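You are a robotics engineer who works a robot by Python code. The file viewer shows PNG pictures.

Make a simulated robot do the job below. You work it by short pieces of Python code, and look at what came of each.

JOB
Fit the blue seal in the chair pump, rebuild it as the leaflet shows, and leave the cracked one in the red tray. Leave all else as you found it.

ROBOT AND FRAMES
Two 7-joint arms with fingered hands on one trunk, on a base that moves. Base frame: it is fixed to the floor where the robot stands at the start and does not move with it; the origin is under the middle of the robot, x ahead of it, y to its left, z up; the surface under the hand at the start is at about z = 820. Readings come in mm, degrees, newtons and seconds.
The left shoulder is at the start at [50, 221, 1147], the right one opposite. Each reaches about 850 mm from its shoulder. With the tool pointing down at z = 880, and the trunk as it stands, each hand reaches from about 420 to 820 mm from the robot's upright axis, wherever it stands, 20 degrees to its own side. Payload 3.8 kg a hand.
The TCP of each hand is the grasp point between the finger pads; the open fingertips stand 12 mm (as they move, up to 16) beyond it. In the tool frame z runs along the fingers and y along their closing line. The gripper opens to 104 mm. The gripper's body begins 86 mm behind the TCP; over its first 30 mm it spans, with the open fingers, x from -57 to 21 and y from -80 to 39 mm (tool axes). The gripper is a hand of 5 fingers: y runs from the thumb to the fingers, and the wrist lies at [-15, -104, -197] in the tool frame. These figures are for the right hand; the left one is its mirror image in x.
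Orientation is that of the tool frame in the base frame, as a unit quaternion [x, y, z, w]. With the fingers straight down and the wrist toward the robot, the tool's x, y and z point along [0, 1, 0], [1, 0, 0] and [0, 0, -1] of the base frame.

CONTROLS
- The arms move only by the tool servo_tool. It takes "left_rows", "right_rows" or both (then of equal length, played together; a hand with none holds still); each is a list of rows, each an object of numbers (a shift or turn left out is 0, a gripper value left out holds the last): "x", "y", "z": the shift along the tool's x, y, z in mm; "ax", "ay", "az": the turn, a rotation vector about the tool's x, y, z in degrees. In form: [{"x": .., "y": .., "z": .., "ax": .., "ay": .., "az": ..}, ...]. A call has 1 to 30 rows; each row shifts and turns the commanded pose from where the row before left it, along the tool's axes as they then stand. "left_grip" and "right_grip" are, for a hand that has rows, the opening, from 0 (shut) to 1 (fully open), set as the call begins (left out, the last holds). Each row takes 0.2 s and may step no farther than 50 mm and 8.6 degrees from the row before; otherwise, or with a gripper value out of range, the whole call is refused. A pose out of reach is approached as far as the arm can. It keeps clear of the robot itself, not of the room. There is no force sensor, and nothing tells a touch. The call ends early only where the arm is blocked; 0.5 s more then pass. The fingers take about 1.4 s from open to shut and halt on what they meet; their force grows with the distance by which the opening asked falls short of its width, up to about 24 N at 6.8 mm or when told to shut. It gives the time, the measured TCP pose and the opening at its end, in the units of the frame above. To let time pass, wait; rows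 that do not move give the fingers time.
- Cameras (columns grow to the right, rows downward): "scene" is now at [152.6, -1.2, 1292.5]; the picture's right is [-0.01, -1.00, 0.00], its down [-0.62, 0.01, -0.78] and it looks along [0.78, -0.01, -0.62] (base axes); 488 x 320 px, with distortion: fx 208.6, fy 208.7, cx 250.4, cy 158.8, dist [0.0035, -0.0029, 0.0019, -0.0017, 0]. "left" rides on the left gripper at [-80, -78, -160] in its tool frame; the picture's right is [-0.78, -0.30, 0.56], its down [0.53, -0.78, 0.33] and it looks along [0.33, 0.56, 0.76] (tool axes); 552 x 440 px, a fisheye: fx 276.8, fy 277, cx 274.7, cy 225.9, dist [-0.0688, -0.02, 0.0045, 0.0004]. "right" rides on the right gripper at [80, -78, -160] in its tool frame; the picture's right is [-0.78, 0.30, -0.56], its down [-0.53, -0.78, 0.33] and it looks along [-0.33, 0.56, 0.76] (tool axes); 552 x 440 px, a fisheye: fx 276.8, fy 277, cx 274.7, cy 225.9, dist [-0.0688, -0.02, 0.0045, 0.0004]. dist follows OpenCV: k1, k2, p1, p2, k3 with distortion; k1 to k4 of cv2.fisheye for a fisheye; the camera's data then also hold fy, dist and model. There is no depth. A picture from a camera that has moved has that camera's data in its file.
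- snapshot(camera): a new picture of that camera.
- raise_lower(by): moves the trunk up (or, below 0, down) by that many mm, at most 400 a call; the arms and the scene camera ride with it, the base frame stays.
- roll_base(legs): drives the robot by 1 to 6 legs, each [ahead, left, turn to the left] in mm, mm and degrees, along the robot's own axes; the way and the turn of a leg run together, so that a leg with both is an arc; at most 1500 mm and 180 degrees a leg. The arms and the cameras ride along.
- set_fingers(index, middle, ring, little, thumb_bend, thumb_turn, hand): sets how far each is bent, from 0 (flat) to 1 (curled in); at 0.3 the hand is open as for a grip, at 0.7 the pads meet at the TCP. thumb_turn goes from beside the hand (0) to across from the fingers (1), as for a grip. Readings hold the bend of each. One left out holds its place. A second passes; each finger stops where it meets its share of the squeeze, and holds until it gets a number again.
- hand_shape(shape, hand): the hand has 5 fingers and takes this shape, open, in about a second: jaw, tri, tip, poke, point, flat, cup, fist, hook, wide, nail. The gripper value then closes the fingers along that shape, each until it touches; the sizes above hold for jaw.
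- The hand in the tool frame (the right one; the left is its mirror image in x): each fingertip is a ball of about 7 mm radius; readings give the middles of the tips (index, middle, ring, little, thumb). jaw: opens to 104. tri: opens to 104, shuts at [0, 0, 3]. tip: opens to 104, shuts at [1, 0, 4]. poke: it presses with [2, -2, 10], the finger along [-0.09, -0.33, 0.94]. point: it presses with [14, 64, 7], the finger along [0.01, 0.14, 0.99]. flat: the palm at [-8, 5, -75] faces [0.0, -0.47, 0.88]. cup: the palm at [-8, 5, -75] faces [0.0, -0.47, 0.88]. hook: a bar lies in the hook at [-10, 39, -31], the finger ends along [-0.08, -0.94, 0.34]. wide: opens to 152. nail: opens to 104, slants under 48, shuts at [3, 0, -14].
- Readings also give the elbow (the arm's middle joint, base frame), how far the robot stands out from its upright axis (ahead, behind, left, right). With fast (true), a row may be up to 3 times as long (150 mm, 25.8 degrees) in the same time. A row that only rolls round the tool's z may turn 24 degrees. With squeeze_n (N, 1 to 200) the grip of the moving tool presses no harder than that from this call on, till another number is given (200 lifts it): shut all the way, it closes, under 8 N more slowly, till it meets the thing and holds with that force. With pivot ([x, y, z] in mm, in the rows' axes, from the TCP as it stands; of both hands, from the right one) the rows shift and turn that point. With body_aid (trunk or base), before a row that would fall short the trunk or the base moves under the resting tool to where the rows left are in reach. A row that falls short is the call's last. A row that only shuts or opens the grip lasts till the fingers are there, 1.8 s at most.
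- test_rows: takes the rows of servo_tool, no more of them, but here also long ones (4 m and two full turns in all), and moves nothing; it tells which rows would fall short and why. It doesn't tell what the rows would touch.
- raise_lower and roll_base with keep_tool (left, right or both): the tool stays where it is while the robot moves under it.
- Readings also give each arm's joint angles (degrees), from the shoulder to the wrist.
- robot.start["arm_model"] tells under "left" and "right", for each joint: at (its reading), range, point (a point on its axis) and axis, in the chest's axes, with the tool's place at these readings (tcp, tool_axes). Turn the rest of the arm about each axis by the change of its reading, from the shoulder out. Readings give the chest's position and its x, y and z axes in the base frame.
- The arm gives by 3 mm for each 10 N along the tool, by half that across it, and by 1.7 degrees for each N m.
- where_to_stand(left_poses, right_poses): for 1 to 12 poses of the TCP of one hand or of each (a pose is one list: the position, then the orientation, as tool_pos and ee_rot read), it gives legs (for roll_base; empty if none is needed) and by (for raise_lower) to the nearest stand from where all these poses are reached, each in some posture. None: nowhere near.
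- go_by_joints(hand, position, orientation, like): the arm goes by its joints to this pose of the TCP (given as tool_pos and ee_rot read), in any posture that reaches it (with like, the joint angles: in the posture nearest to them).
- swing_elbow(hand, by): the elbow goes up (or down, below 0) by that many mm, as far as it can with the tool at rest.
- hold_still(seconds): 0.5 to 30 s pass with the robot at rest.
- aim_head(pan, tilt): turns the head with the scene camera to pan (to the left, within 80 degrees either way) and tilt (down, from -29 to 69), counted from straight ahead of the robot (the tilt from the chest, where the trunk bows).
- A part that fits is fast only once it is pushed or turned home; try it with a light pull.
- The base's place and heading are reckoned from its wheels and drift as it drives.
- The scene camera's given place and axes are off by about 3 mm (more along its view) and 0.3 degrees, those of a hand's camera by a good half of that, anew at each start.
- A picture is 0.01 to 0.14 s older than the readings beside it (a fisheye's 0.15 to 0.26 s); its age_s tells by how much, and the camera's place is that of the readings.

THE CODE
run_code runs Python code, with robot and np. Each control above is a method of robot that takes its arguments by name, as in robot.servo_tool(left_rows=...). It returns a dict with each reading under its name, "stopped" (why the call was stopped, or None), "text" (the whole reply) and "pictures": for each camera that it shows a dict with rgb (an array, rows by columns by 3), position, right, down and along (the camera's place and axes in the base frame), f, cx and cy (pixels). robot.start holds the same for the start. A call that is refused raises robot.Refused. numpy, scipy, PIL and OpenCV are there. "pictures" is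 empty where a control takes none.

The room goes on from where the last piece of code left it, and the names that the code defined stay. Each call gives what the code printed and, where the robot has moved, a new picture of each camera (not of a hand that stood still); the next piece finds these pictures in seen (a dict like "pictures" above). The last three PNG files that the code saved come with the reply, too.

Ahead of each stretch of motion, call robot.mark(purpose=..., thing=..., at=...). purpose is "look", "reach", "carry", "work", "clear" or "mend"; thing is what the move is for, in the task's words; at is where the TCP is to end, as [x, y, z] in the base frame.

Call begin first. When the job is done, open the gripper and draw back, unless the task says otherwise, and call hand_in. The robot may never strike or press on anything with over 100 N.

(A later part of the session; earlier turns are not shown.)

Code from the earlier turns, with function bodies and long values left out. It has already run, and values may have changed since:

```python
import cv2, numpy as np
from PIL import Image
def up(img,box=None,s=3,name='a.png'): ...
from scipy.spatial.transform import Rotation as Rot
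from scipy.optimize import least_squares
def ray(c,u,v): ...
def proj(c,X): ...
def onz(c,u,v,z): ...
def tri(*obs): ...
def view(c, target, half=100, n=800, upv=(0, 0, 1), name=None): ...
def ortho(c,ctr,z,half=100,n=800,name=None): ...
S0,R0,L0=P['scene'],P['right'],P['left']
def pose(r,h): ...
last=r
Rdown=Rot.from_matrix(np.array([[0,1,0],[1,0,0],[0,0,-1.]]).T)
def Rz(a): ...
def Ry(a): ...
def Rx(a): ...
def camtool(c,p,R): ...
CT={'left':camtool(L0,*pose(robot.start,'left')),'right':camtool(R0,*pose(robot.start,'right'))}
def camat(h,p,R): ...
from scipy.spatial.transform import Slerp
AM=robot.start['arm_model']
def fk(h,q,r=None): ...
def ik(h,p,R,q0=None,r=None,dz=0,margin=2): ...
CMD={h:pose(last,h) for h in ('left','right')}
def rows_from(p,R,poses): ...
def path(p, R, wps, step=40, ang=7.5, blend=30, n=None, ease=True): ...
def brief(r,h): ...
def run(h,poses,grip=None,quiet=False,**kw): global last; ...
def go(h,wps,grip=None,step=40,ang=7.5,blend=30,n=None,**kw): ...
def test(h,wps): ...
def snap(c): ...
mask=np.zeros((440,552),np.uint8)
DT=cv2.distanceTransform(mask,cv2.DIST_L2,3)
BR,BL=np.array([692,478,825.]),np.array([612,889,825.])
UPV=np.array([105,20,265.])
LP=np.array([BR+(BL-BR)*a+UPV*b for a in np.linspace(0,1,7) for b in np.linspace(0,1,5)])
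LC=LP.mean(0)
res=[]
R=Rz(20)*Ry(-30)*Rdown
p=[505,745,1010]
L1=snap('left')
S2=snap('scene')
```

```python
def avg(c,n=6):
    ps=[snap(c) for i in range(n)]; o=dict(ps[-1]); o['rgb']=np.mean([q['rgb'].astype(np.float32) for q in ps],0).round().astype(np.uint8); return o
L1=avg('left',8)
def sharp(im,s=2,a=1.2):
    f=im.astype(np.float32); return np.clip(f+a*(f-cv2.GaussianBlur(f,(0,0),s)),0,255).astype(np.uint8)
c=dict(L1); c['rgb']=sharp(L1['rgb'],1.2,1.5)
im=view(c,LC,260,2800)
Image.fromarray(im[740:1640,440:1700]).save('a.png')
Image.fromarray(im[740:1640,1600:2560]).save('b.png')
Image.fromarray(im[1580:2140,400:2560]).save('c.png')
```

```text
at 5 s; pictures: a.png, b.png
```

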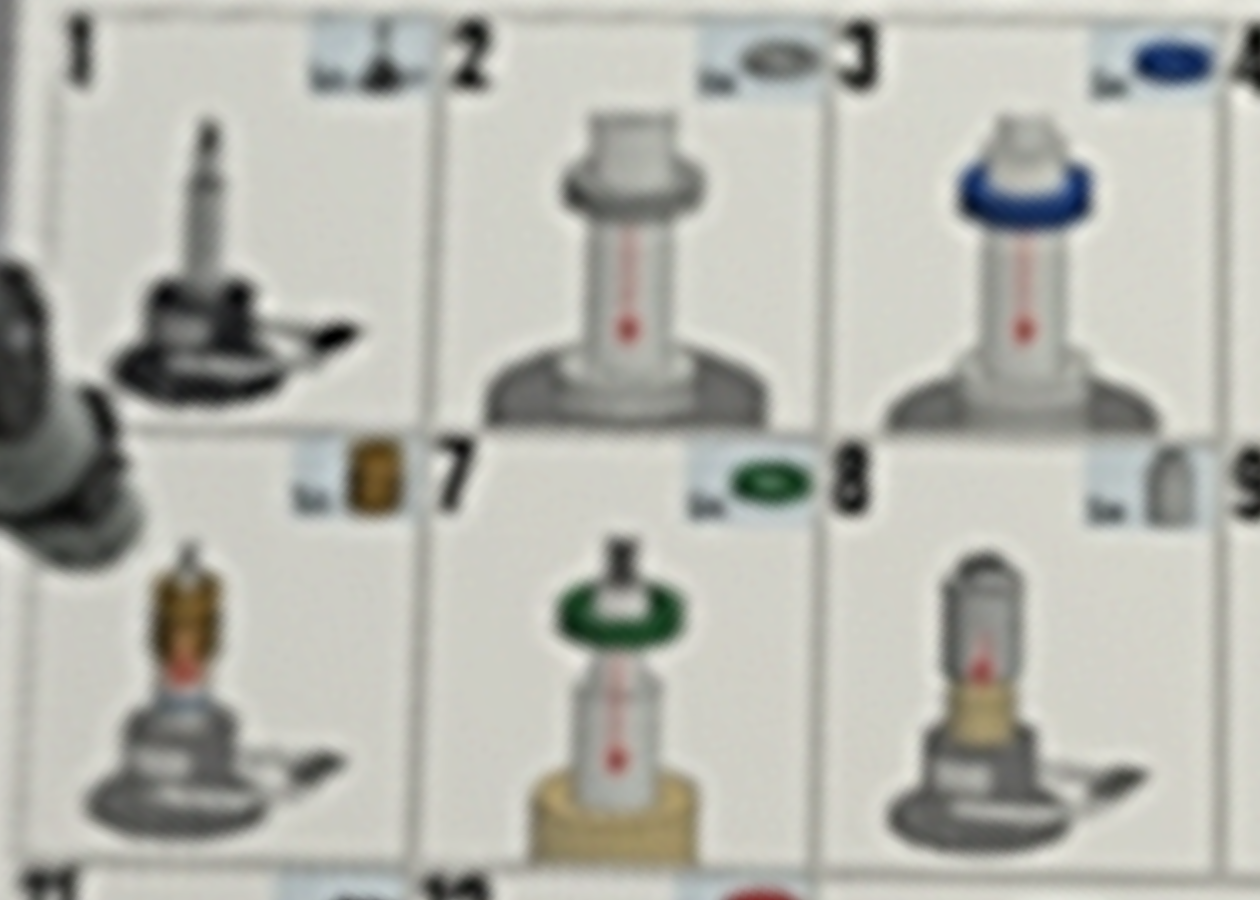

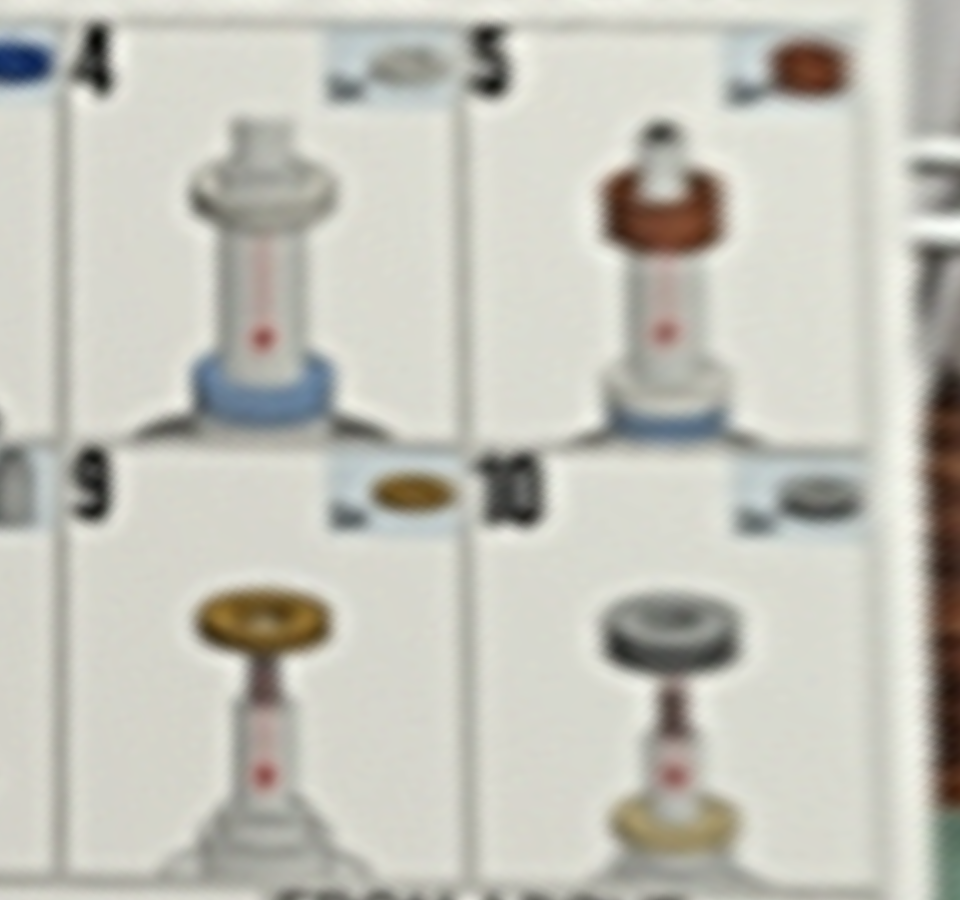

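```python
Image.fromarray(cv2.resize(im[1580:2140,400:2560],None,fx=.65,fy=.65,interpolation=cv2.INTER_AREA)).save('c.png')
def vcam(c,target,half,n,upv=(0,0,1)):
    t=np.asarray(target,float); a=t-c['position']; L=np.linalg.norm(a); a/=L
    r=np.cross(a,upv); r/=np.linalg.norm(r); d=np.cross(a,r)
    o=dict(position=c['position'],right=r,down=d,along=a,f=L*(n-1)/(2*half),fy=L*(n-1)/(2*half),cx=(n-1)/2,cy=(n-1)/2,dist=np.zeros(5),model='radial')
    o['rgb']=view(c,t,half,n,upv); return o
def circ(ctr,rad,n=72):
    a=np.linspace(0,2*np.pi,n,endpoint=False); return np.array(ctr,float)+np.c_[rad*np.cos(a),rad*np.sin(a),0*a]
def show(vs,name,circles=(),pts=(),gamma=1.0,grid=True):
    ims=[]
    for v in vs:
        im=(255*(v['rgb']/255.)**gamma).astype(np.uint8).copy()
        for ctr,rad in circles:
            for u in proj(v,circ(ctr,rad,48)): cv2.circle(im,(int(round(u[0])),int(round(u[1]))),1,(255,255,0),-1)
        for X in pts:
            u=proj(v,X); cv2.drawMarker(im,(int(round(u[0])),int(round(u[1]))),(0,255,255),cv2.MARKER_CROSS,10,1)
        ims.append(im)
    Image.fromarray(np.hstack(ims)).save(name)
R0=avg('right',6); S2=avg('scene',6)
T=[508,33,960]
V=[vcam(c,T,150,700) for c in (S2,R0,L0,S0)]
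show(V[:2],'a.png',gamma=.7); show(V[2:],'b.png',gamma=.7)
```

```text
at 5 s; pictures: c.png, a.png, b.png
```

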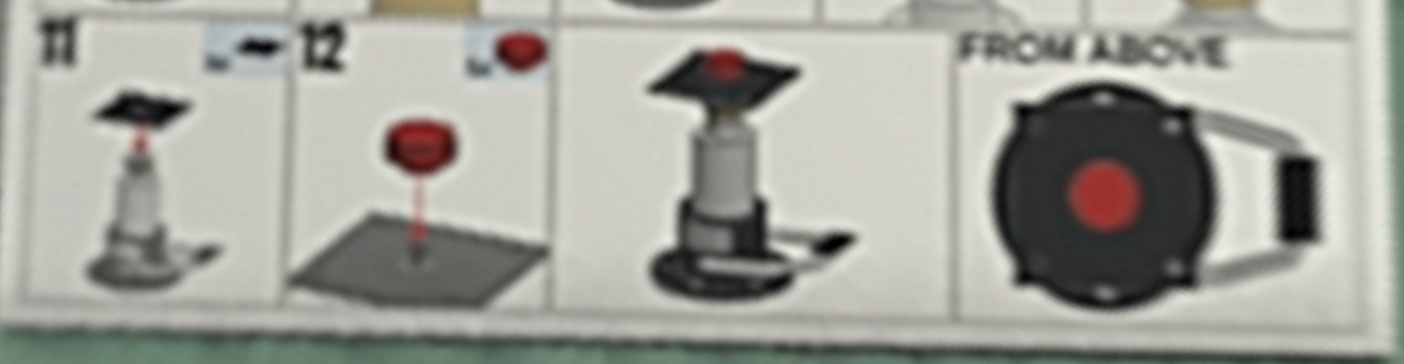

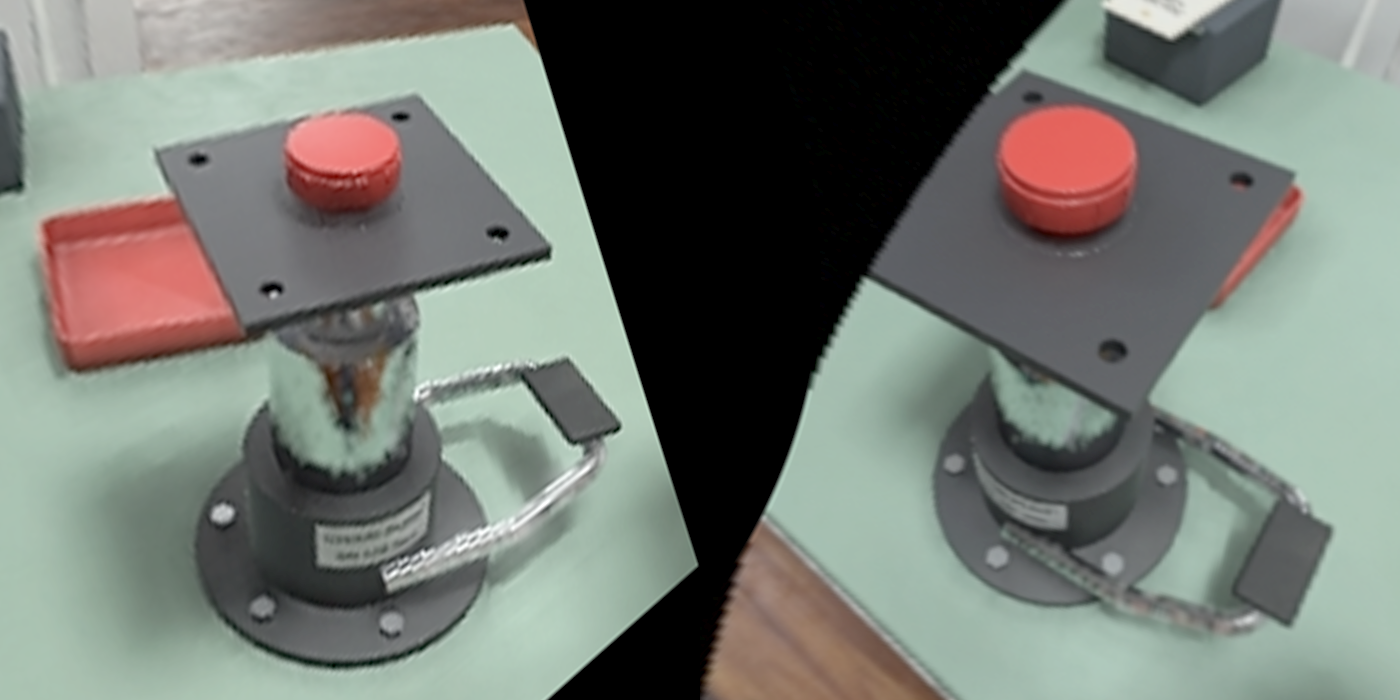

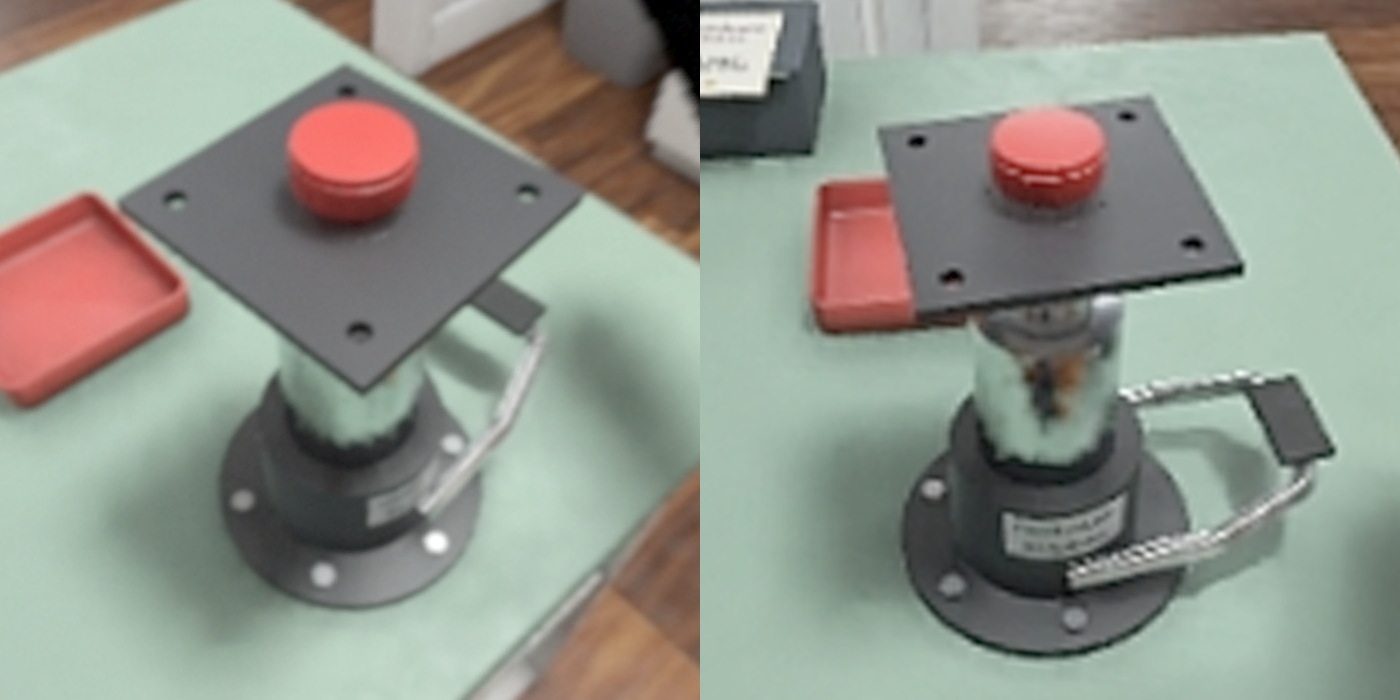

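```python
a,b,c_,d=V
F=dict(
 hNL=[(a,271.5,289.5),(c_,360,331),(d,251,275)],
 hNR=[(a,497,233),(b,413,350),(c_,527,192),(d,492,243)],
 hFL=[(a,199,159.5),(b,332,97),(c_,175,199),(d,217,141)],
 hFR=[(a,401,117),(b,541,180),(c_,347,91),(d,427,116)],
 cap=[(a,343,144),(b,367,150),(c_,353,141),(d,347,138)],
 b1=[(a,223,513),(c_,242,499),(d,233,488)],
 b2=[(a,262,606),(b,254,463),(c_,323,574),(d,251,584)],
 b3=[(a,391,622),(b,297,556),(c_,436,541),(d,374,618)],
 cNR=[(a,549,247),(b,431,405),(c_,584,192),(d,543,264)],
 cNL=[(a,245,329),(c_,362,387),(d,216,311)],
 cFL=[(a,157,149),(b,324,72),(c_,120,204),(d,179,130)],
 cFR=[(a,415,94),(b,595,174),(c_,346,65),(d,450,97)])
X={}
for k,o in F.items():
    X[k],e=tri(*o); print(k,X[k],e)
print('hole ctr',np.mean([X[k] for k in ('hNL','hNR','hFL','hFR')],0))
print('side',np.linalg.norm(X['cNR']-X['cNL']),np.linalg.norm(X['cFR']-X['cNR']),np.degrees(np.arctan2(*(X['hFR']+X['hFL']-X['hNR']-X['hNL'])[[1,0]])))
print('cap w',np.linalg.norm(onz(b,299,165,1058)-onz(b,437,165,1058)),np.linalg.norm(onz(c_,287,158,1058)-onz(c_,419,158,1058)))
```

```text
hNL [ 451.6   61.8 1044.4] [[5.9, -8.5], [-3.4, 10.7], [-0.4, 0.7]]
hNR [ 484.8  -22.8 1039.1] [[6.4, -6.5], [-7.0, 0.9], [-8.4, 5.2], [4.2, 0.5]]
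hFL [ 540.9   88.5 1039.6] [[7.2, -5.3], [-3.9, 0.1], [-9.3, 6.1], [4.1, 1.0]]
hFR [ 567.5    4.4 1040.3] [[6.4, -6.0], [-6.1, 0.2], [-7.0, 5.3], [4.2, 0.5]]
cap [ 512.4   32.6 1062.6] [[6.8, -6.1], [-5.7, -0.7], [-8.8, 6.8], [4.7, 0.9]]
b1 [521.7  92.9 845.5] [[5.1, -6.5], [-3.9, 8.8], [2.2, -0.3]]
b2 [468.6  74.1 838.6] [[6.3, -5.6], [-2.1, -0.8], [-6.8, 7.2], [5.3, 1.1]]
b3 [455.9  14.1 838.5] [[6.5, -6.2], [-2.8, -0.1], [-6.6, 7.1], [5.0, 0.0]]
cNR [ 475.4  -40.5 1039. ] [[6.4, -7.1], [-8.4, 5.1], [-9.3, 4.7], [3.1, -1.3]]
cNL [ 434.8   70.8 1041.9] [[6.8, -9.6], [-4.4, 13.0], [0.4, 0.6]]
cFL [ 550.1  106.  1038.3] [[7.0, -2.9], [-3.7, -0.3], [-9.9, 4.7], [4.6, 0.4]]
cFR [ 585.3   -4.4 1039.8] [[8.3, -4.0], [-7.0, -0.4], [-7.7, 4.3], [3.6, -0.5]]
hole ctr [ 511.2   33.  1040.9]
side 118.56665435503305 115.64442153354445 17.42617633034508
cap w 43.517040690955184 44.17655619335031
at 5 s; pictures: none, as the robot has not moved
```

```python
AX=np.array([511,33.])
def Rside(head,tilt):
    # left hand, index up; tool z heads 'head' deg, 'tilt' deg below level (90 = straight down)
    z=np.array([np.cos(np.radians(tilt)),0,-np.sin(np.radians(tilt))]); y=np.array([0,1.,0]); x=np.cross(y,z)
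    return Rz(head)*Rot.from_matrix(np.c_[x,y,z])
print((Rside(-90,90)*Rdown.inv()).magnitude())
qs=robot.start['left_joint angles']
def scan(p,tilt,dz,heads):
    out={}
    for seq in (sorted([h for h in heads if h>=-70]),sorted([h for h in heads if h<-70],reverse=True)):
        q=qs
        for hd in seq:
            qq,e,er=ik('left',p,Rside(hd,tilt),q,dz=dz)
            if e<1 and er<.5: q=qq; out[hd]=qq.round()
    return out
for dz in (0,80,160,225):
    for nm,z,tilt in (('cap',1052,90),('cap',1052,70),('nut',950,45),('ring',900,45),('ringtop',1075,45),('plate',1038,0)):
        o=scan([*AX,z],tilt,dz,range(-210,80,15)); print(dz,nm,tilt,min(o) if o else None,max(o) if o else None,len(o))
```

```text
2.3033281579698516e-16
0 cap 90 -210 30 17
0 cap 70 -210 15 16
0 nut 45 -180 0 13
0 ring 45 -165 0 12
0 ringtop 45 -180 -30 11
0 plate 0 -150 15 12
80 cap 90 -210 30 17
80 cap 70 -210 -15 14
80 nut 45 -165 15 13
80 ring 45 -165 15 13
80 ringtop 45 -180 0 13
80 plate 0 -150 15 12
160 cap 90 -210 30 17
160 cap 70 -210 -15 14
160 nut 45 -165 15 13
160 ring 45 -150 15 12
160 ringtop 45 -165 0 12
160 plate 0 -135 15 11
225 cap 90 -210 15 16
225 cap 70 -210 0 15
225 nut 45 -150 15 12
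225 ring 45 -135 15 11
225 ringtop 45 -165 15 13
225 plate 0 -120 15 10
at 5 s; pictures: none, as the robot has not moved
```

```python
for dz in (0,100):
  for nm,z,tilt in (('cap',1052,90),('nut',950,45),('ringtop',1075,45)):
    o=scan([*AX,z],tilt,dz,range(-210,50,20)); print(dz,nm)
    for k in sorted(o): print('   ',k,o[k],'elbow',fk('left',o[k])[2][3]+[0,0,dz],'wrist',fk('left',o[k])[2][5]+[0,0,dz])
for dz in (0,60,100):
  for p in ([640,490,830],[600,620,830],[570,730,830],[470,480,830],[400,700,830],[650,130,850]):
    print(dz,p,[(hd,round(ik('left',p,Rside(hd,45),qs,dz=dz)[1])) for hd in (-70,-50,-30,-10,10)],[(hd,round(ik('left',p,Rside(hd,90),qs,dz=dz)[1])) for hd in (-90,-60,-30)])
```

```text
-130 [ 70.  24. -38. 107.  56. -97.  17.] elbow [ 303.   323.1 1038.8] wrist [ 439.3  114.3 1254. ]
    -110 [  71.   22.  -42.  110.   45. -103.   37.] elbow [ 307.8  312.  1040.2] wrist [ 416.9   82.9 1250.2]
    -90 [  74.   19.  -47.  109.   36. -113.   55.] elbow [ 316.9  295.6 1050.2] wrist [ 407.4   48.8 1248.7]
    -70 [  93.   23.  -68.  105.   50. -113.   85.] elbow [ 329.5  309.9 1133.6] wrist [ 405.8   10.9 1248.9]
    -50 [ 108.   19.  -85.   97.   66. -113.  109.] elbow [ 331.1  288.2 1199.1] wrist [ 421.5  -25.3 1244.1]
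    -30 [ 119.   13.  -97.   87.   82. -113.  128.] elbow [ 323.3  258.1 1247.9] wrist [ 448.   -46.7 1253.1]
    -10 [ 125.    5. -108.   76.   98. -113.  141.] elbow [ 315.8  218.4 1272. ] wrist [ 478.3  -66.9 1246.8]
    10 [ 130.   -3. -121.   64.  117. -113.  152.] elbow [ 304.5  180.4 1287.9] wrist [ 515.   -69.8 1248.1]
    30 [ 133.  -13. -140.   51.  142. -113.  159.] elbow [ 292.8  136.8 1289.2] wrist [ 551.7  -62.9 1249.3]
0 nut
    -170 [  71.    6.  -29.   44.   86. -111.  -31.] elbow [ 321.9  237.3 1037.4] wrist [ 640.6  164.5 1077.5]
    -150 [ 58.  14. -24.  70.  86. -98. -10.] elbow [286.6 280.  983.6] wrist [ 588.3  196.2 1085.7]
    -130 [ 46.  21. -21.  90.  79. -85.   8.] elbow [241.8 315.7 946.2] wrist [ 526.3  216.6 1079.4]
    -110 [ 37.  25. -20. 106.  66. -74.  30.] elbow [204.6 335.2 925.3] wrist [ 466.1  208.8 1080.6]
    -90 [ 30.  27. -22. 119.  44. -69.  55.] elbow [174.6 343.7 911.4] wrist [ 408.6  182.7 1078.3]
    -70 [ 28.  26. -29. 127.  19. -75.  81.] elbow [166.1 336.1 903.4] wrist [ 363.2  138.  1077.7]
    -50 [ 28.  18. -37. 129.  -7. -88.  97.] elbow [168.9 294.3 889. ] wrist [ 332.2   81.  1079.7]
    -30 [  31.    9.  -45.  122.  -26. -103.  109.] elbow [183.1 246.  886.7] wrist [ 329.9   17.5 1073. ]
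    -10 [  32.   -5.  -46.  111.  -46. -113.  116.] elbow [186.2 174.4 891.4] wrist [ 343.   -44.9 1080.7]
0 ringtop
    -170 [  85.    9.  -37.   45.  102. -113.  -20.] elbow [ 339.1  249.1 1104.4] wrist [ 639.9  163.2 1207.6]
    -150 [  69.   11.  -20.   70.   87. -106.    2.] elbow [ 315.9  266.8 1031.3] wrist [ 589.1  193.4 1200. ]
    -130 [ 60.  17. -17.  90.  80. -95.  20.] elbow [289.4 298.1 995.7] wrist [ 527.2  215.  1208. ]
    -110 [ 52.  22. -17. 107.  68. -87.  40.] elbow [260.6 322.4 969.5] wrist [ 463.6  209.6 1203.1]
    -90 [ 48.  25. -20. 120.  51. -85.  63.] elbow [244.1 335.2 958.8] wrist [ 406.7  184.1 1202.2]
    -70 [ 49.  24. -27. 128.  30. -93.  84.] elbow [248.4 327.5 958.8] wrist [ 361.3  140.1 1205. ]
    -50 [  53.   18.  -37.  129.   10. -107.  101.] elbow [266.9 294.3 963.4] wrist [ 334.3   81.  1205.2]
    -30 [  40.  -11.  -34.  123.  -36. -113.   86.] elbow [220.9 149.  919.6] wrist [ 329.6   18.5 1201.8]
100 cap
    -210 [  71.   16.  -43.   72.   88. -105.  -70.] elbow [ 314.9  282.1 1136.2] wrist [ 577.3  119.3 1250.9]
    -190 [ 66.  21. -41.  84.  84. -95. -51.] elbow [ 298.9  307.5 1117.7] wrist [ 543.2  132.5 1252.5]
    -170 [ 62.  26. -41.  95.  76. -87. -30.] elbow [ 282.3  331.6 1105.8] wrist [ 505.9  137.7 1250.4]
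    -150 [ 59.  29. -42. 104.  64. -83.  -7.] elbow [ 269.7  345.3 1097.3] wrist [ 469.8  130.2 1246.4]
    -130 [ 59.  29. -44. 110.  51. -85.  16.] elbow [ 269.6  344.6 1096.5] wrist [ 439.9  110.3 1253.3]
    -110 [ 59.  27. -47. 113.  38. -92.  38.] elbow [ 272.5  334.3 1092.7] wrist [ 418.3   84.2 1249.8]
    -90 [  61.   22.  -51.  112.   27. -104.   56.] elbow [ 284.3  309.1 1093.7] wrist [ 406.5   46.2 1250. ]
    -70 [  68.   20.  -59.  108.   26. -113.   78.] elbow [ 302.8  297.1 1118.6] wrist [ 407.6   13.3 1249. ]
    -50 [  90.   20.  -82.  100.   49. -113.  110.] elbow [ 332.3  293.4 1211.4] wrist [ 422.9  -21.6 1244.7]
    -30 [ 102.   14.  -94.   90.   67. -113.  132.] elbow [ 340.1  263.  1265.2] wrist [ 449.3  -47.3 1249.7]
    -10 [ 108.    7. -103.   79.   83. -113.  148.] elbow [ 340.2  228.  1291.4] wrist [ 479.1  -66.8 1243.4]
    10 [ 112.    1. -110.   67.   99. -113.  160.] elbow [ 336.4  198.3 1307.9] wrist [ 515.8  -71.8 1250.1]
    30 [ 117.   -6. -125.   56.  121. -110.  170.] elbow [ 327.9  166.4 1324.7] wrist [ 550.4  -63.4 1246.1]
100 nut
    -170 [  70.    2.  -33.   27.   83. -104.  -47.] elbow [ 319.8  215.1 1131.5] wrist [ 639.9  159.  1077.4]
    -150 [ 53.  14. -28.  61.  85. -92. -23.] elbow [ 271.1  278.2 1062.7] wrist [ 590.1  198.7 1083.7]
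    -130 [ 40.  21. -24.  82.  79. -77.  -4.] elbow [ 219.6  314.4 1026.5] wrist [ 530.   219.5 1082.4]
    -110 [ 28.  26. -23.  99.  66. -63.  19.] elbow [ 166.9  338.6 1005. ] wrist [ 463.8  213.5 1073.9]
    -90 [ 20.  27. -24. 112.  42. -55.  47.] elbow [131.5 342.8 992.9] wrist [ 407.7  185.3 1078.7]
    -70 [ 15.  24. -29. 120.  11. -58.  77.] elbow [108.7 326.7 979.7] wrist [ 360.1  138.  1078.2]
    -50 [ 11.  13. -33. 121. -17. -69.  93.] elbow [ 89.7 271.  960.7] wrist [ 332.7   81.4 1076.8]
    -30 [ 12.   2. -38. 115. -40. -82. 108.] elbow [ 93.5 213.  957. ] wrist [ 329.9   18.5 1078.6]
    -10 [ 16.  -8. -41. 104. -55. -95. 122.] elbow [111.8 161.1 966.6] wrist [ 344.1  -43.3 1079.5]
    10 [  23.  -18.  -39.   88.  -64. -107.  135.] elbow [142.5 113.1 990.4] wrist [ 381.6  -95.2 1079.4]
100 ringtop
    -170 [  73.    6.  -28.   45.   87. -112.  -28.] elbow [ 325.6  237.7 1147.2] wrist [ 641.7  165.6 1205.1]
    -150 [  59.   14.  -23.   71.   86. -100.   -8.] elbow [ 289.5  280.4 1088. ] wrist [ 587.4  199.1 1202.5]
    -130 [ 48.  20. -20.  90.  80. -87.  11.] elbow [ 249.8  311.4 1052. ] wrist [ 528.7  216.1 1199.1]
    -110 [ 39.  25. -19. 107.  66. -76.  32.] elbow [ 212.3  335.7 1031.1] wrist [ 465.   212.  1202.3]
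    -90 [ 33.  27. -22. 120.  45. -72.  57.] elbow [ 186.8  343.7 1018.3] wrist [ 407.6  181.1 1200.8]
    -70 [ 32.  26. -29. 128.  21. -78.  82.] elbow [ 182.8  336.1 1012.1] wrist [ 362.8  137.2 1203.2]
    -50 [ 33.  18. -37. 129.  -3. -93.  98.] elbow [ 191.   294.3 1000.4] wrist [ 337.    81.  1204.5]
    -30 [  37.    9.  -46.  123.  -23. -108.  110.] elbow [ 209.3  245.7 1001.8] wrist [ 328.7   14.7 1204. ]
    -10 [  32.   -9.  -43.  112.  -50. -113.  110.] elbow [185.7 155.4 995.3] wrist [ 344.5  -42.  1205.7]
0 [640, 490, 830] [(-70, 0), (-50, 0), (-30, 0), (-10, 0), (10, 0)] [(-90, 0), (-60, 0), (-30, 0)]
0 [600, 620, 830] [(-70, 32), (-50, 0), (-30, 0), (-10, 0), (10, 0)] [(-90, 0), (-60, 0), (-30, 0)]
0 [570, 730, 830] [(-70, 78), (-50, 40), (-30, 3), (-10, 0), (10, 0)] [(-90, 39), (-60, 15), (-30, 9)]
0 [470, 480, 830] [(-70, 0), (-50, 0), (-30, 0), (-10, 0), (10, 0)] [(-90, 0), (-60, 0), (-30, 0)]
0 [400, 700, 830] [(-70, 15), (-50, 0), (-30, 0), (-10, 0), (10, 0)] [(-90, 0), (-60, 0), (-30, 0)]
0 [650, 130, 850] [(-70, 0), (-50, 0), (-30, 0), (-10, 0), (10, 0)] [(-90, 0), (-60, 0), (-30, 0)]
60 [640, 490, 830] [(-70, 4), (-50, 0), (-30, 0), (-10, 0), (10, 0)] [(-90, 0), (-60, 0), (-30, 0)]
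60 [600, 620, 830] [(-70, 45), (-50, 7), (-30, 0), (-10, 0), (10, 0)] [(-90, 8), (-60, 0), (-30, 0)]
60 [570, 730, 830] [(-70, 91), (-50, 54), (-30, 19), (-10, 0), (10, 0)] [(-90, 50), (-60, 26), (-30, 20)]
60 [470, 480, 830] [(-70, 0), (-50, 0), (-30, 0), (-10, 0), (10, 0)] [(-90, 0), (-60, 0), (-30, 0)]
60 [400, 700, 830] [(-70, 28), (-50, 0), (-30, 0), (-10, 0), (10, 0)] [(-90, 0), (-60, 0), (-30, 0)]
60 [650, 130, 850] [(-70, 0), (-50, 0), (-30, 0), (-10, 0), (10, 0)] [(-90, 0), (-60, 0), (-30, 0)]
100 [640, 490, 830] [(-70, 16), (-50, 0), (-30, 0), (-10, 0), (10, 0)] [(-90, 0), (-60, 0), (-30, 0)]
100 [600, 620, 830] [(-70, 56), (-50, 20), (-30, 0), (-10, 0), (10, 0)] [(-90, 18), (-60, 0), (-30, 0)]
100 [570, 730, 830] [(-70, 101), (-50, 66), (-30, 33), (-10, 5), (10, 0)] [(-90, 59), (-60, 36), (-30, 31)]
100 [470, 480, 830] [(-70, 0), (-50, 0), (-30, 0), (-10, 0), (10, 0)] [(-90, 0), (-60, 0), (-30, 0)]
100 [400, 700, 830] [(-70, 38), (-50, 2), (-30, 0), (-10, 0), (10, 0)] [(-90, 0), (-60, 0), (-30, 0)]
100 [650, 130, 850] [(-70, 0), (-50, 0), (-30, 0), (-10, 0), (10, 0)] [(-90, 0), (-60, 0), (-30, 0)]
at 5 s; pictures: none, as the robot has not moved
```

```python
print('pedal',tri((a,570,398),(b,584,563),(d,590,418)))
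print('tray',[onz(a,u,v,843) for u,v in ((42,217),(68,352),(175,203))],[onz(c_,u,v,843) for u,v in ((90,195),(188,300),(22,400))])
print('tray tri',tri((a,42,218),(d,118,185)), tri((a,68,350),(c_,22,398),(d,120,315)))
def RsideR(head,tilt,roll=0):
    z=np.array([np.cos(np.radians(tilt)),0,-np.sin(np.radians(tilt))]); y=np.array([0,-1.,0]); x=np.cross(y,z)
    return Rz(head)*Rot.from_matrix(np.c_[x,y,z])*Rz(roll)
DTR=DT[:,::-1]
PP=np.vstack([circ([*AX,z],45,8) for z in (880,930,990,1050,1100)])
res=[]
for head in range(30,190,15):
  for tilt in range(0,80,15):
    for roll in (-45,-30,-15,0,15,30,45):
      R=RsideR(head,tilt,roll)
      for az in (-110,-90):
       for cz in (1000,1040):
        cp=np.array([AX[0]+215*np.cos(np.radians(az)),AX[1]+215*np.sin(np.radians(az)),cz]); p=cp-R.apply(CT['right']['position'])
        uv=proj(camat('right',p,R),PP).round().astype(int)
        ok=(uv>=0).all(1)&(uv[:,0]<552)&(uv[:,1]<440)
        if not ok.all(): continue
        m=DTR[uv[:,1],uv[:,0]].min()
        tips=p+R.apply(np.array(robot.start['right_fingertips']))
        dmin=np.linalg.norm(tips[:,:2]-AX,axis=1).min()
        if m>0 and dmin>110 and tips[:,2].min()>860:
            q,e,er=ik('right',p,R)
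            if e<1: res.append((head,tilt,roll,az,cz,round(float(m)),round(dmin),round(tips[:,2].min()),p.round(),q.round()))
for x in res: print(*x)
```

```text
pedal (array([557. , -84.4, 875.9]), [[1.4, -1.1], [-0.5, -3.4], [0.8, 2.9]])
tray [array([781. , 217.4, 843. ]), array([646.1, 186. , 843. ]), array([791. , 130.7, 843. ])] [array([805.7,  85.2, 843. ]), array([675. ,  60.8, 843. ]), array([648.5, 175.6, 843. ])]
tray tri (array([769.7, 214.7, 851.3]), [[-0.2, -1.4], [0.0, 1.4]]) (array([629.5, 177. , 862.4]), [[7.4, -4.6], [-5.2, 8.0], [0.1, -1.1]])
75 30 -45 -110 1000 1 110 881 [582. -66. 918.] [ 21.  -1.   6.  95.  74. -59. -30.]
75 30 -45 -110 1040 19 110 921 [582. -66. 958.] [ 23.   1.   4.  99.  72. -59. -22.]
90 30 -45 -90 1040 5 121 921 [624. -45. 958.] [ 42.  -1.   8.  72.  78. -73. -35.]
105 45 -45 -90 1040 11 114 894 [591. -46. 925.] [ 48.   4.   0.  67.  76. -86. -41.]
at 5 s; pictures: none, as the robot has not moved
```

```python
PP=np.vstack([circ([*AX,z],35,8) for z in (880,930,990,1050,1090)])
res=[]
for head in range(0,190,15):
  for tilt in range(-15,80,15):
    for roll in (-60,-45,-30,-15,0,15,30,45):
      R=RsideR(head,tilt,roll)
      for az in (-115,-100,-85):
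       for cz in (1010,1050):
        D=225
        cp=np.array([AX[0]+D*np.cos(np.radians(az)),AX[1]+D*np.sin(np.radians(az)),cz]); p=cp-R.apply(CT['right']['position'])
        uv=proj(camat('right',p,R),PP).round().astype(int)
        ok=(uv>=0).all(1)&(uv[:,0]<552)&(uv[:,1]<440)
        if not ok.all(): continue
        m=DTR[uv[:,1],uv[:,0]].min()
        tips=p+R.apply(np.array(robot.start['right_fingertips']))
        dmin=np.linalg.norm(tips[:,:2]-AX,axis=1).min()
        if m>3 and dmin>125 and tips[:,2].min()>900:
            q,e,er=ik('right',p,R)
            if e<1: res.append((head,tilt,roll,az,cz,round(float(m)),round(dmin),round(tips[:,2].min()),p.round(),q.round()))
for x in res: print(*x)
```

```text
60 30 -60 -115 1010 23 139 908 [586. -94. 953.] [ 19.  -0.   7. 103.  73. -53. -37.]
60 30 -60 -115 1050 23 139 948 [586. -94. 993.] [ 21.   4.   5. 107.  71. -52. -28.]
60 30 -45 -115 1050 7 140 931 [ 582. -109.  968.] [ 16.  11.   0. 110.  62. -42.  -5.]
60 45 -60 -115 1050 12 162 918 [ 576. -112.  956.] [ 21.  17.  -2. 109.  63. -53. -16.]
75 30 -60 -100 1010 23 139 908 [617. -71. 953.] [ 34.  -3.  11.  82.  79. -69. -47.]
75 30 -60 -100 1050 25 139 948 [617. -71. 993.] [ 36.  -1.   9.  86.  78. -68. -40.]
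75 30 -45 -100 1050 7 140 931 [616. -85. 968.] [ 31.   2.   7.  91.  73. -61. -24.]
75 45 -60 -100 1050 12 162 918 [612. -90. 956.] [ 36.   8.   2.  88.  72. -69. -35.]
75 45 -45 -115 1050 22 135 904 [553. -93. 935.] [ 21.  13.  -1. 108.  64. -62. -12.]
90 30 -60 -85 1010 25 139 908 [640. -40. 953.] [ 52.  -2.  12.  53.  82. -81. -58.]
90 30 -60 -85 1050 24 139 948 [640. -40. 993.] [ 53.  -2.  11.  59.  82. -80. -52.]
90 30 -45 -85 1050 9 140 931 [643. -54. 968.] [ 47.  -0.   9.  66.  78. -74. -37.]
90 45 -60 -85 1050 13 162 918 [640. -60. 956.] [ 54.   4.   3.  60.  76. -81. -50.]
90 45 -45 -100 1050 21 135 904 [584. -78. 935.] [ 36.   8.   1.  87.  73. -75. -28.]
105 45 -45 -85 1050 23 135 904 [611. -55. 935.] [ 53.   4.   1.  59.  76. -86. -43.]
at 5 s; pictures: none, as the robot has not moved
```

```python
RR=RsideR(68,30,-60); az=-107; cp=np.array([AX[0]+232*np.cos(np.radians(az)),AX[1]+232*np.sin(np.radians(az)),1045]); pR=cp-RR.apply(CT['right']['position'])
print(pR,proj(camat('right',pR,RR),[[*AX,880],[*AX,1090]]))
def run2(pl,pr,**kw):
    global last
    n=max(len(pl),len(pr)); pl=pl+[pl[-1]]*(n-len(pl)); pr=pr+[pr[-1]]*(n-len(pr))
    last=robot.servo_tool(left_rows=rows_from(*CMD['left'],pl),right_rows=rows_from(*CMD['right'],pr),**kw)
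    CMD['left'],CMD['right']=pl[-1],pr[-1]; brief(last,'left'); brief(last,'right')
    if last['stopped']:
        for h in CMD: CMD[h]=pose(last,h)
pl=path(*CMD['left'],[([508,330,1105],Rside(-140,85)),([*AX,1105],Rside(-200,90))],step=48,ang=8.3,blend=120)
pr=path(*CMD['right'],[(pR,RR)],ang=8.3)
print(len(pl),len(pr))
print(robot.test_rows(left_rows=rows_from(*CMD['left'],pl))['text'])
print(robot.test_rows(right_rows=rows_from(*CMD['right'],pr))['text'])
```

```text
[601.4 -89.3 987.9] [[ 98.8 348. ]
 [107.3 117.9]]
18 10
every row is in reach
left fingertips at the last pose, as now bent (base frame): [[486.0, -20.0, 1102.0], [502.0, -26.0, 1101.0], [517.0, -33.0, 1105.0], [533.0, -35.0, 1124.0], [532.0, 88.0, 1103.0]]
every row is in reach
right fingertips at the last pose, as now bent (base frame): [[634.0, -71.0, 1033.0], [647.0, -79.0, 1026.0], [658.0, -92.0, 1020.0], [661.0, -116.0, 1022.0], [565.0, -100.0, 943.0]]
at 5 s; pictures: scene
```

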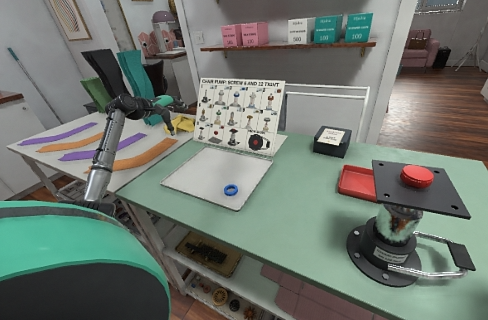

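```python
robot.mark(purpose="reach",thing="red cap of the chair pump",at=[511,33,1105])
last=robot.hand_shape(shape='tri',hand='left'); print(last['left_fingertips'],last['left_bend'])
run2(pl,pr)
last=robot.aim_head(pan=22,tilt=34)
print(last['text'])
L2,R2,S3=avg('left',3),avg('right',3),avg('scene',3)
V=[vcam(c,[511,33,1040],100,500) for c in (S3,R2,L2)]
show(V,'a.png',gamma=.7,circles=[([*AX,1062],22.5)])
```

```text
[[-7.1, 58.2, 2.5], [8.6, 58.9, 4.4], [25.0, -6.9, -51.9], [36.9, -8.3, -57.3], [0.8, -58.3, 1.9]] [0.31, 0.3, 0.93, 0.93, 0.3, 0.97]
left t 9.6 stop None pos [ 511.3   33.4 1104.5] err [ 0.3  0.4 -0.5] roterr [ 0.2  0.3 -0. ] w 102.1 q [90.8, 17.6, -47.2, 69.1, 101.3, -105.8, -53.1]
right t 9.6 stop None pos [602.3 -88.2 987.2] err [ 0.9  1.1 -0.7] roterr [-0.  -0.   0.1] w 103.6 q [28.5, 20.7, -7.7, 96.1, 93.0, -44.0, -33.6]
t: 10.8
left_tool_pos: [511.4, 32.9, 1105.1]
left_ee_rot: [0.985, -0.173, -0.002, 0.001]
left_gripper_width: 102.1
left_shape: tri
left_bend: [0.31, 0.3, 0.95, 0.96, 0.3, 0.97]
left_fingertips: [[-7.1, 58.2, 2.5], [8.6, 58.9, 4.4], [24.3, -6.7, -55.3], [37.3, -8.0, -62.2], [-0.1, -60.5, 3.0]]
left_joint angles: [90.6, 17.8, -47.1, 69.5, 101.3, -105.6, -52.9]
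left_elbow: [339.0, 291.9, 1128.1]
right_tool_pos: [602.3, -88.3, 987.0]
right_ee_rot: [0.379, 0.779, 0.499, -0.036]
right_gripper_width: 103.6
right_shape: jaw
right_bend: [0.3, 0.3, 0.3, 0.3, 0.3, 0.97]
right_fingertips: [[4.8, 57.7, 2.8], [-10.0, 58.7, 4.0], [-27.6, 59.1, -0.2], [-42.6, 57.1, -19.3], [-0.5, -59.0, 1.3]]
right_joint angles: [28.4, 20.7, -7.7, 96.1, 93.0, -44.0, -33.6]
right_elbow: [174.6, -319.0, 900.3]
trunk travel left (down, up): [-225.0, 231.0]
robot x, y, heading: [1.4, -2.4, -0.0]
stands out: [673.0, 316.0, 370.0, 385.0]
chest position: [11.0, -0.3, 1151.5]
chest axes: [[0.9898, 0.0, -0.1427], [0.0, 1.0, 0.0], [0.1427, 0.0, 0.9898]]
head pan, tilt: [21.9, 34.0]
at 11 s; pictures: scene, right, left, a.png
```

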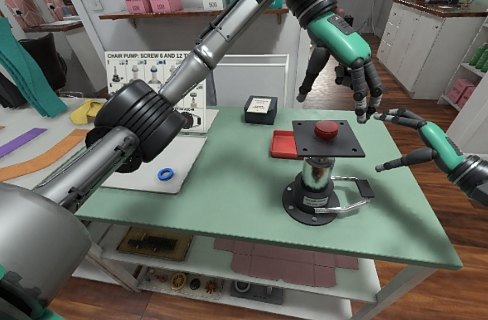

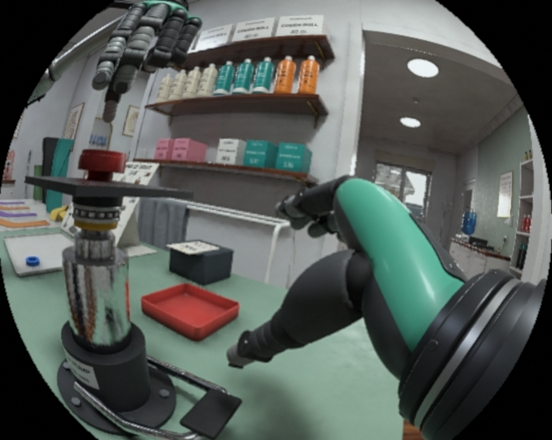

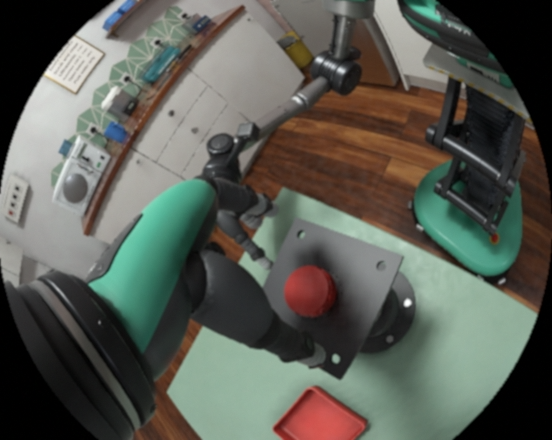

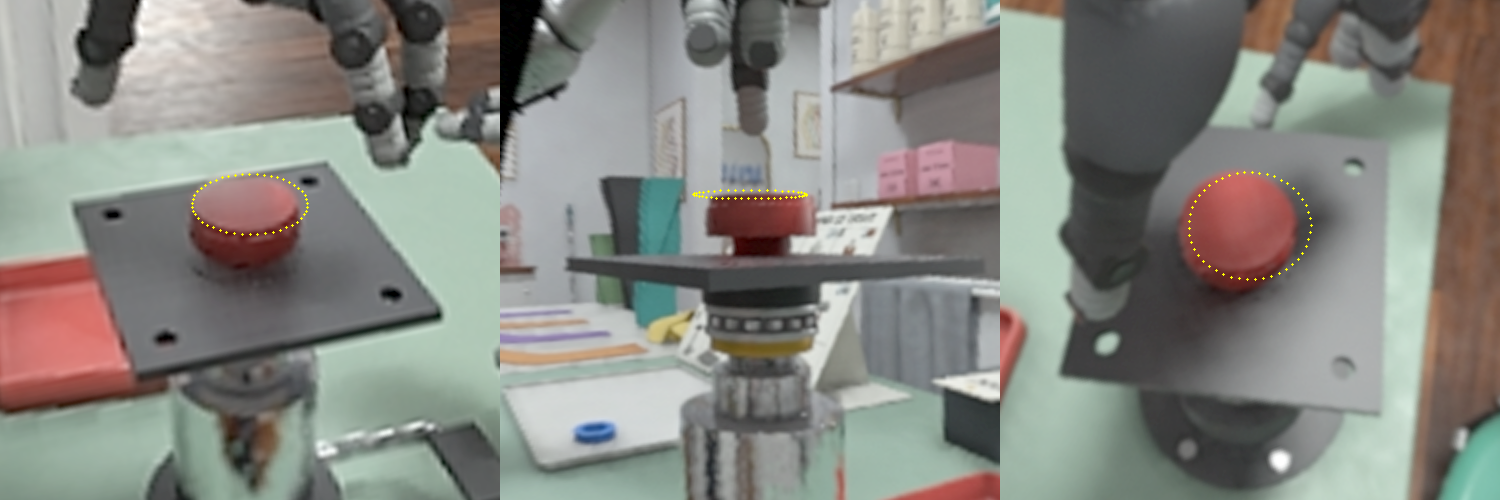

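```python
def tipsW(r,h):
    p,R=pose(r,h); return p+R.apply(np.array(r[h+'_fingertips']))
r3=last
V2=[vcam(c,[513,33,1000],140,900) for c in (S3,R2,L2)]
tp=list(tipsW(last,'left')[[0,1,4]])+list(tipsW(last,'right')[[0,4]])
show([V2[0]],'a.png',gamma=.7,pts=tp); show([V2[1]],'b.png',gamma=.7,pts=tp); show([V2[2]],'c.png',gamma=.7,pts=tp)
```

```text
at 11 s; pictures: a.png, b.png, c.png
```

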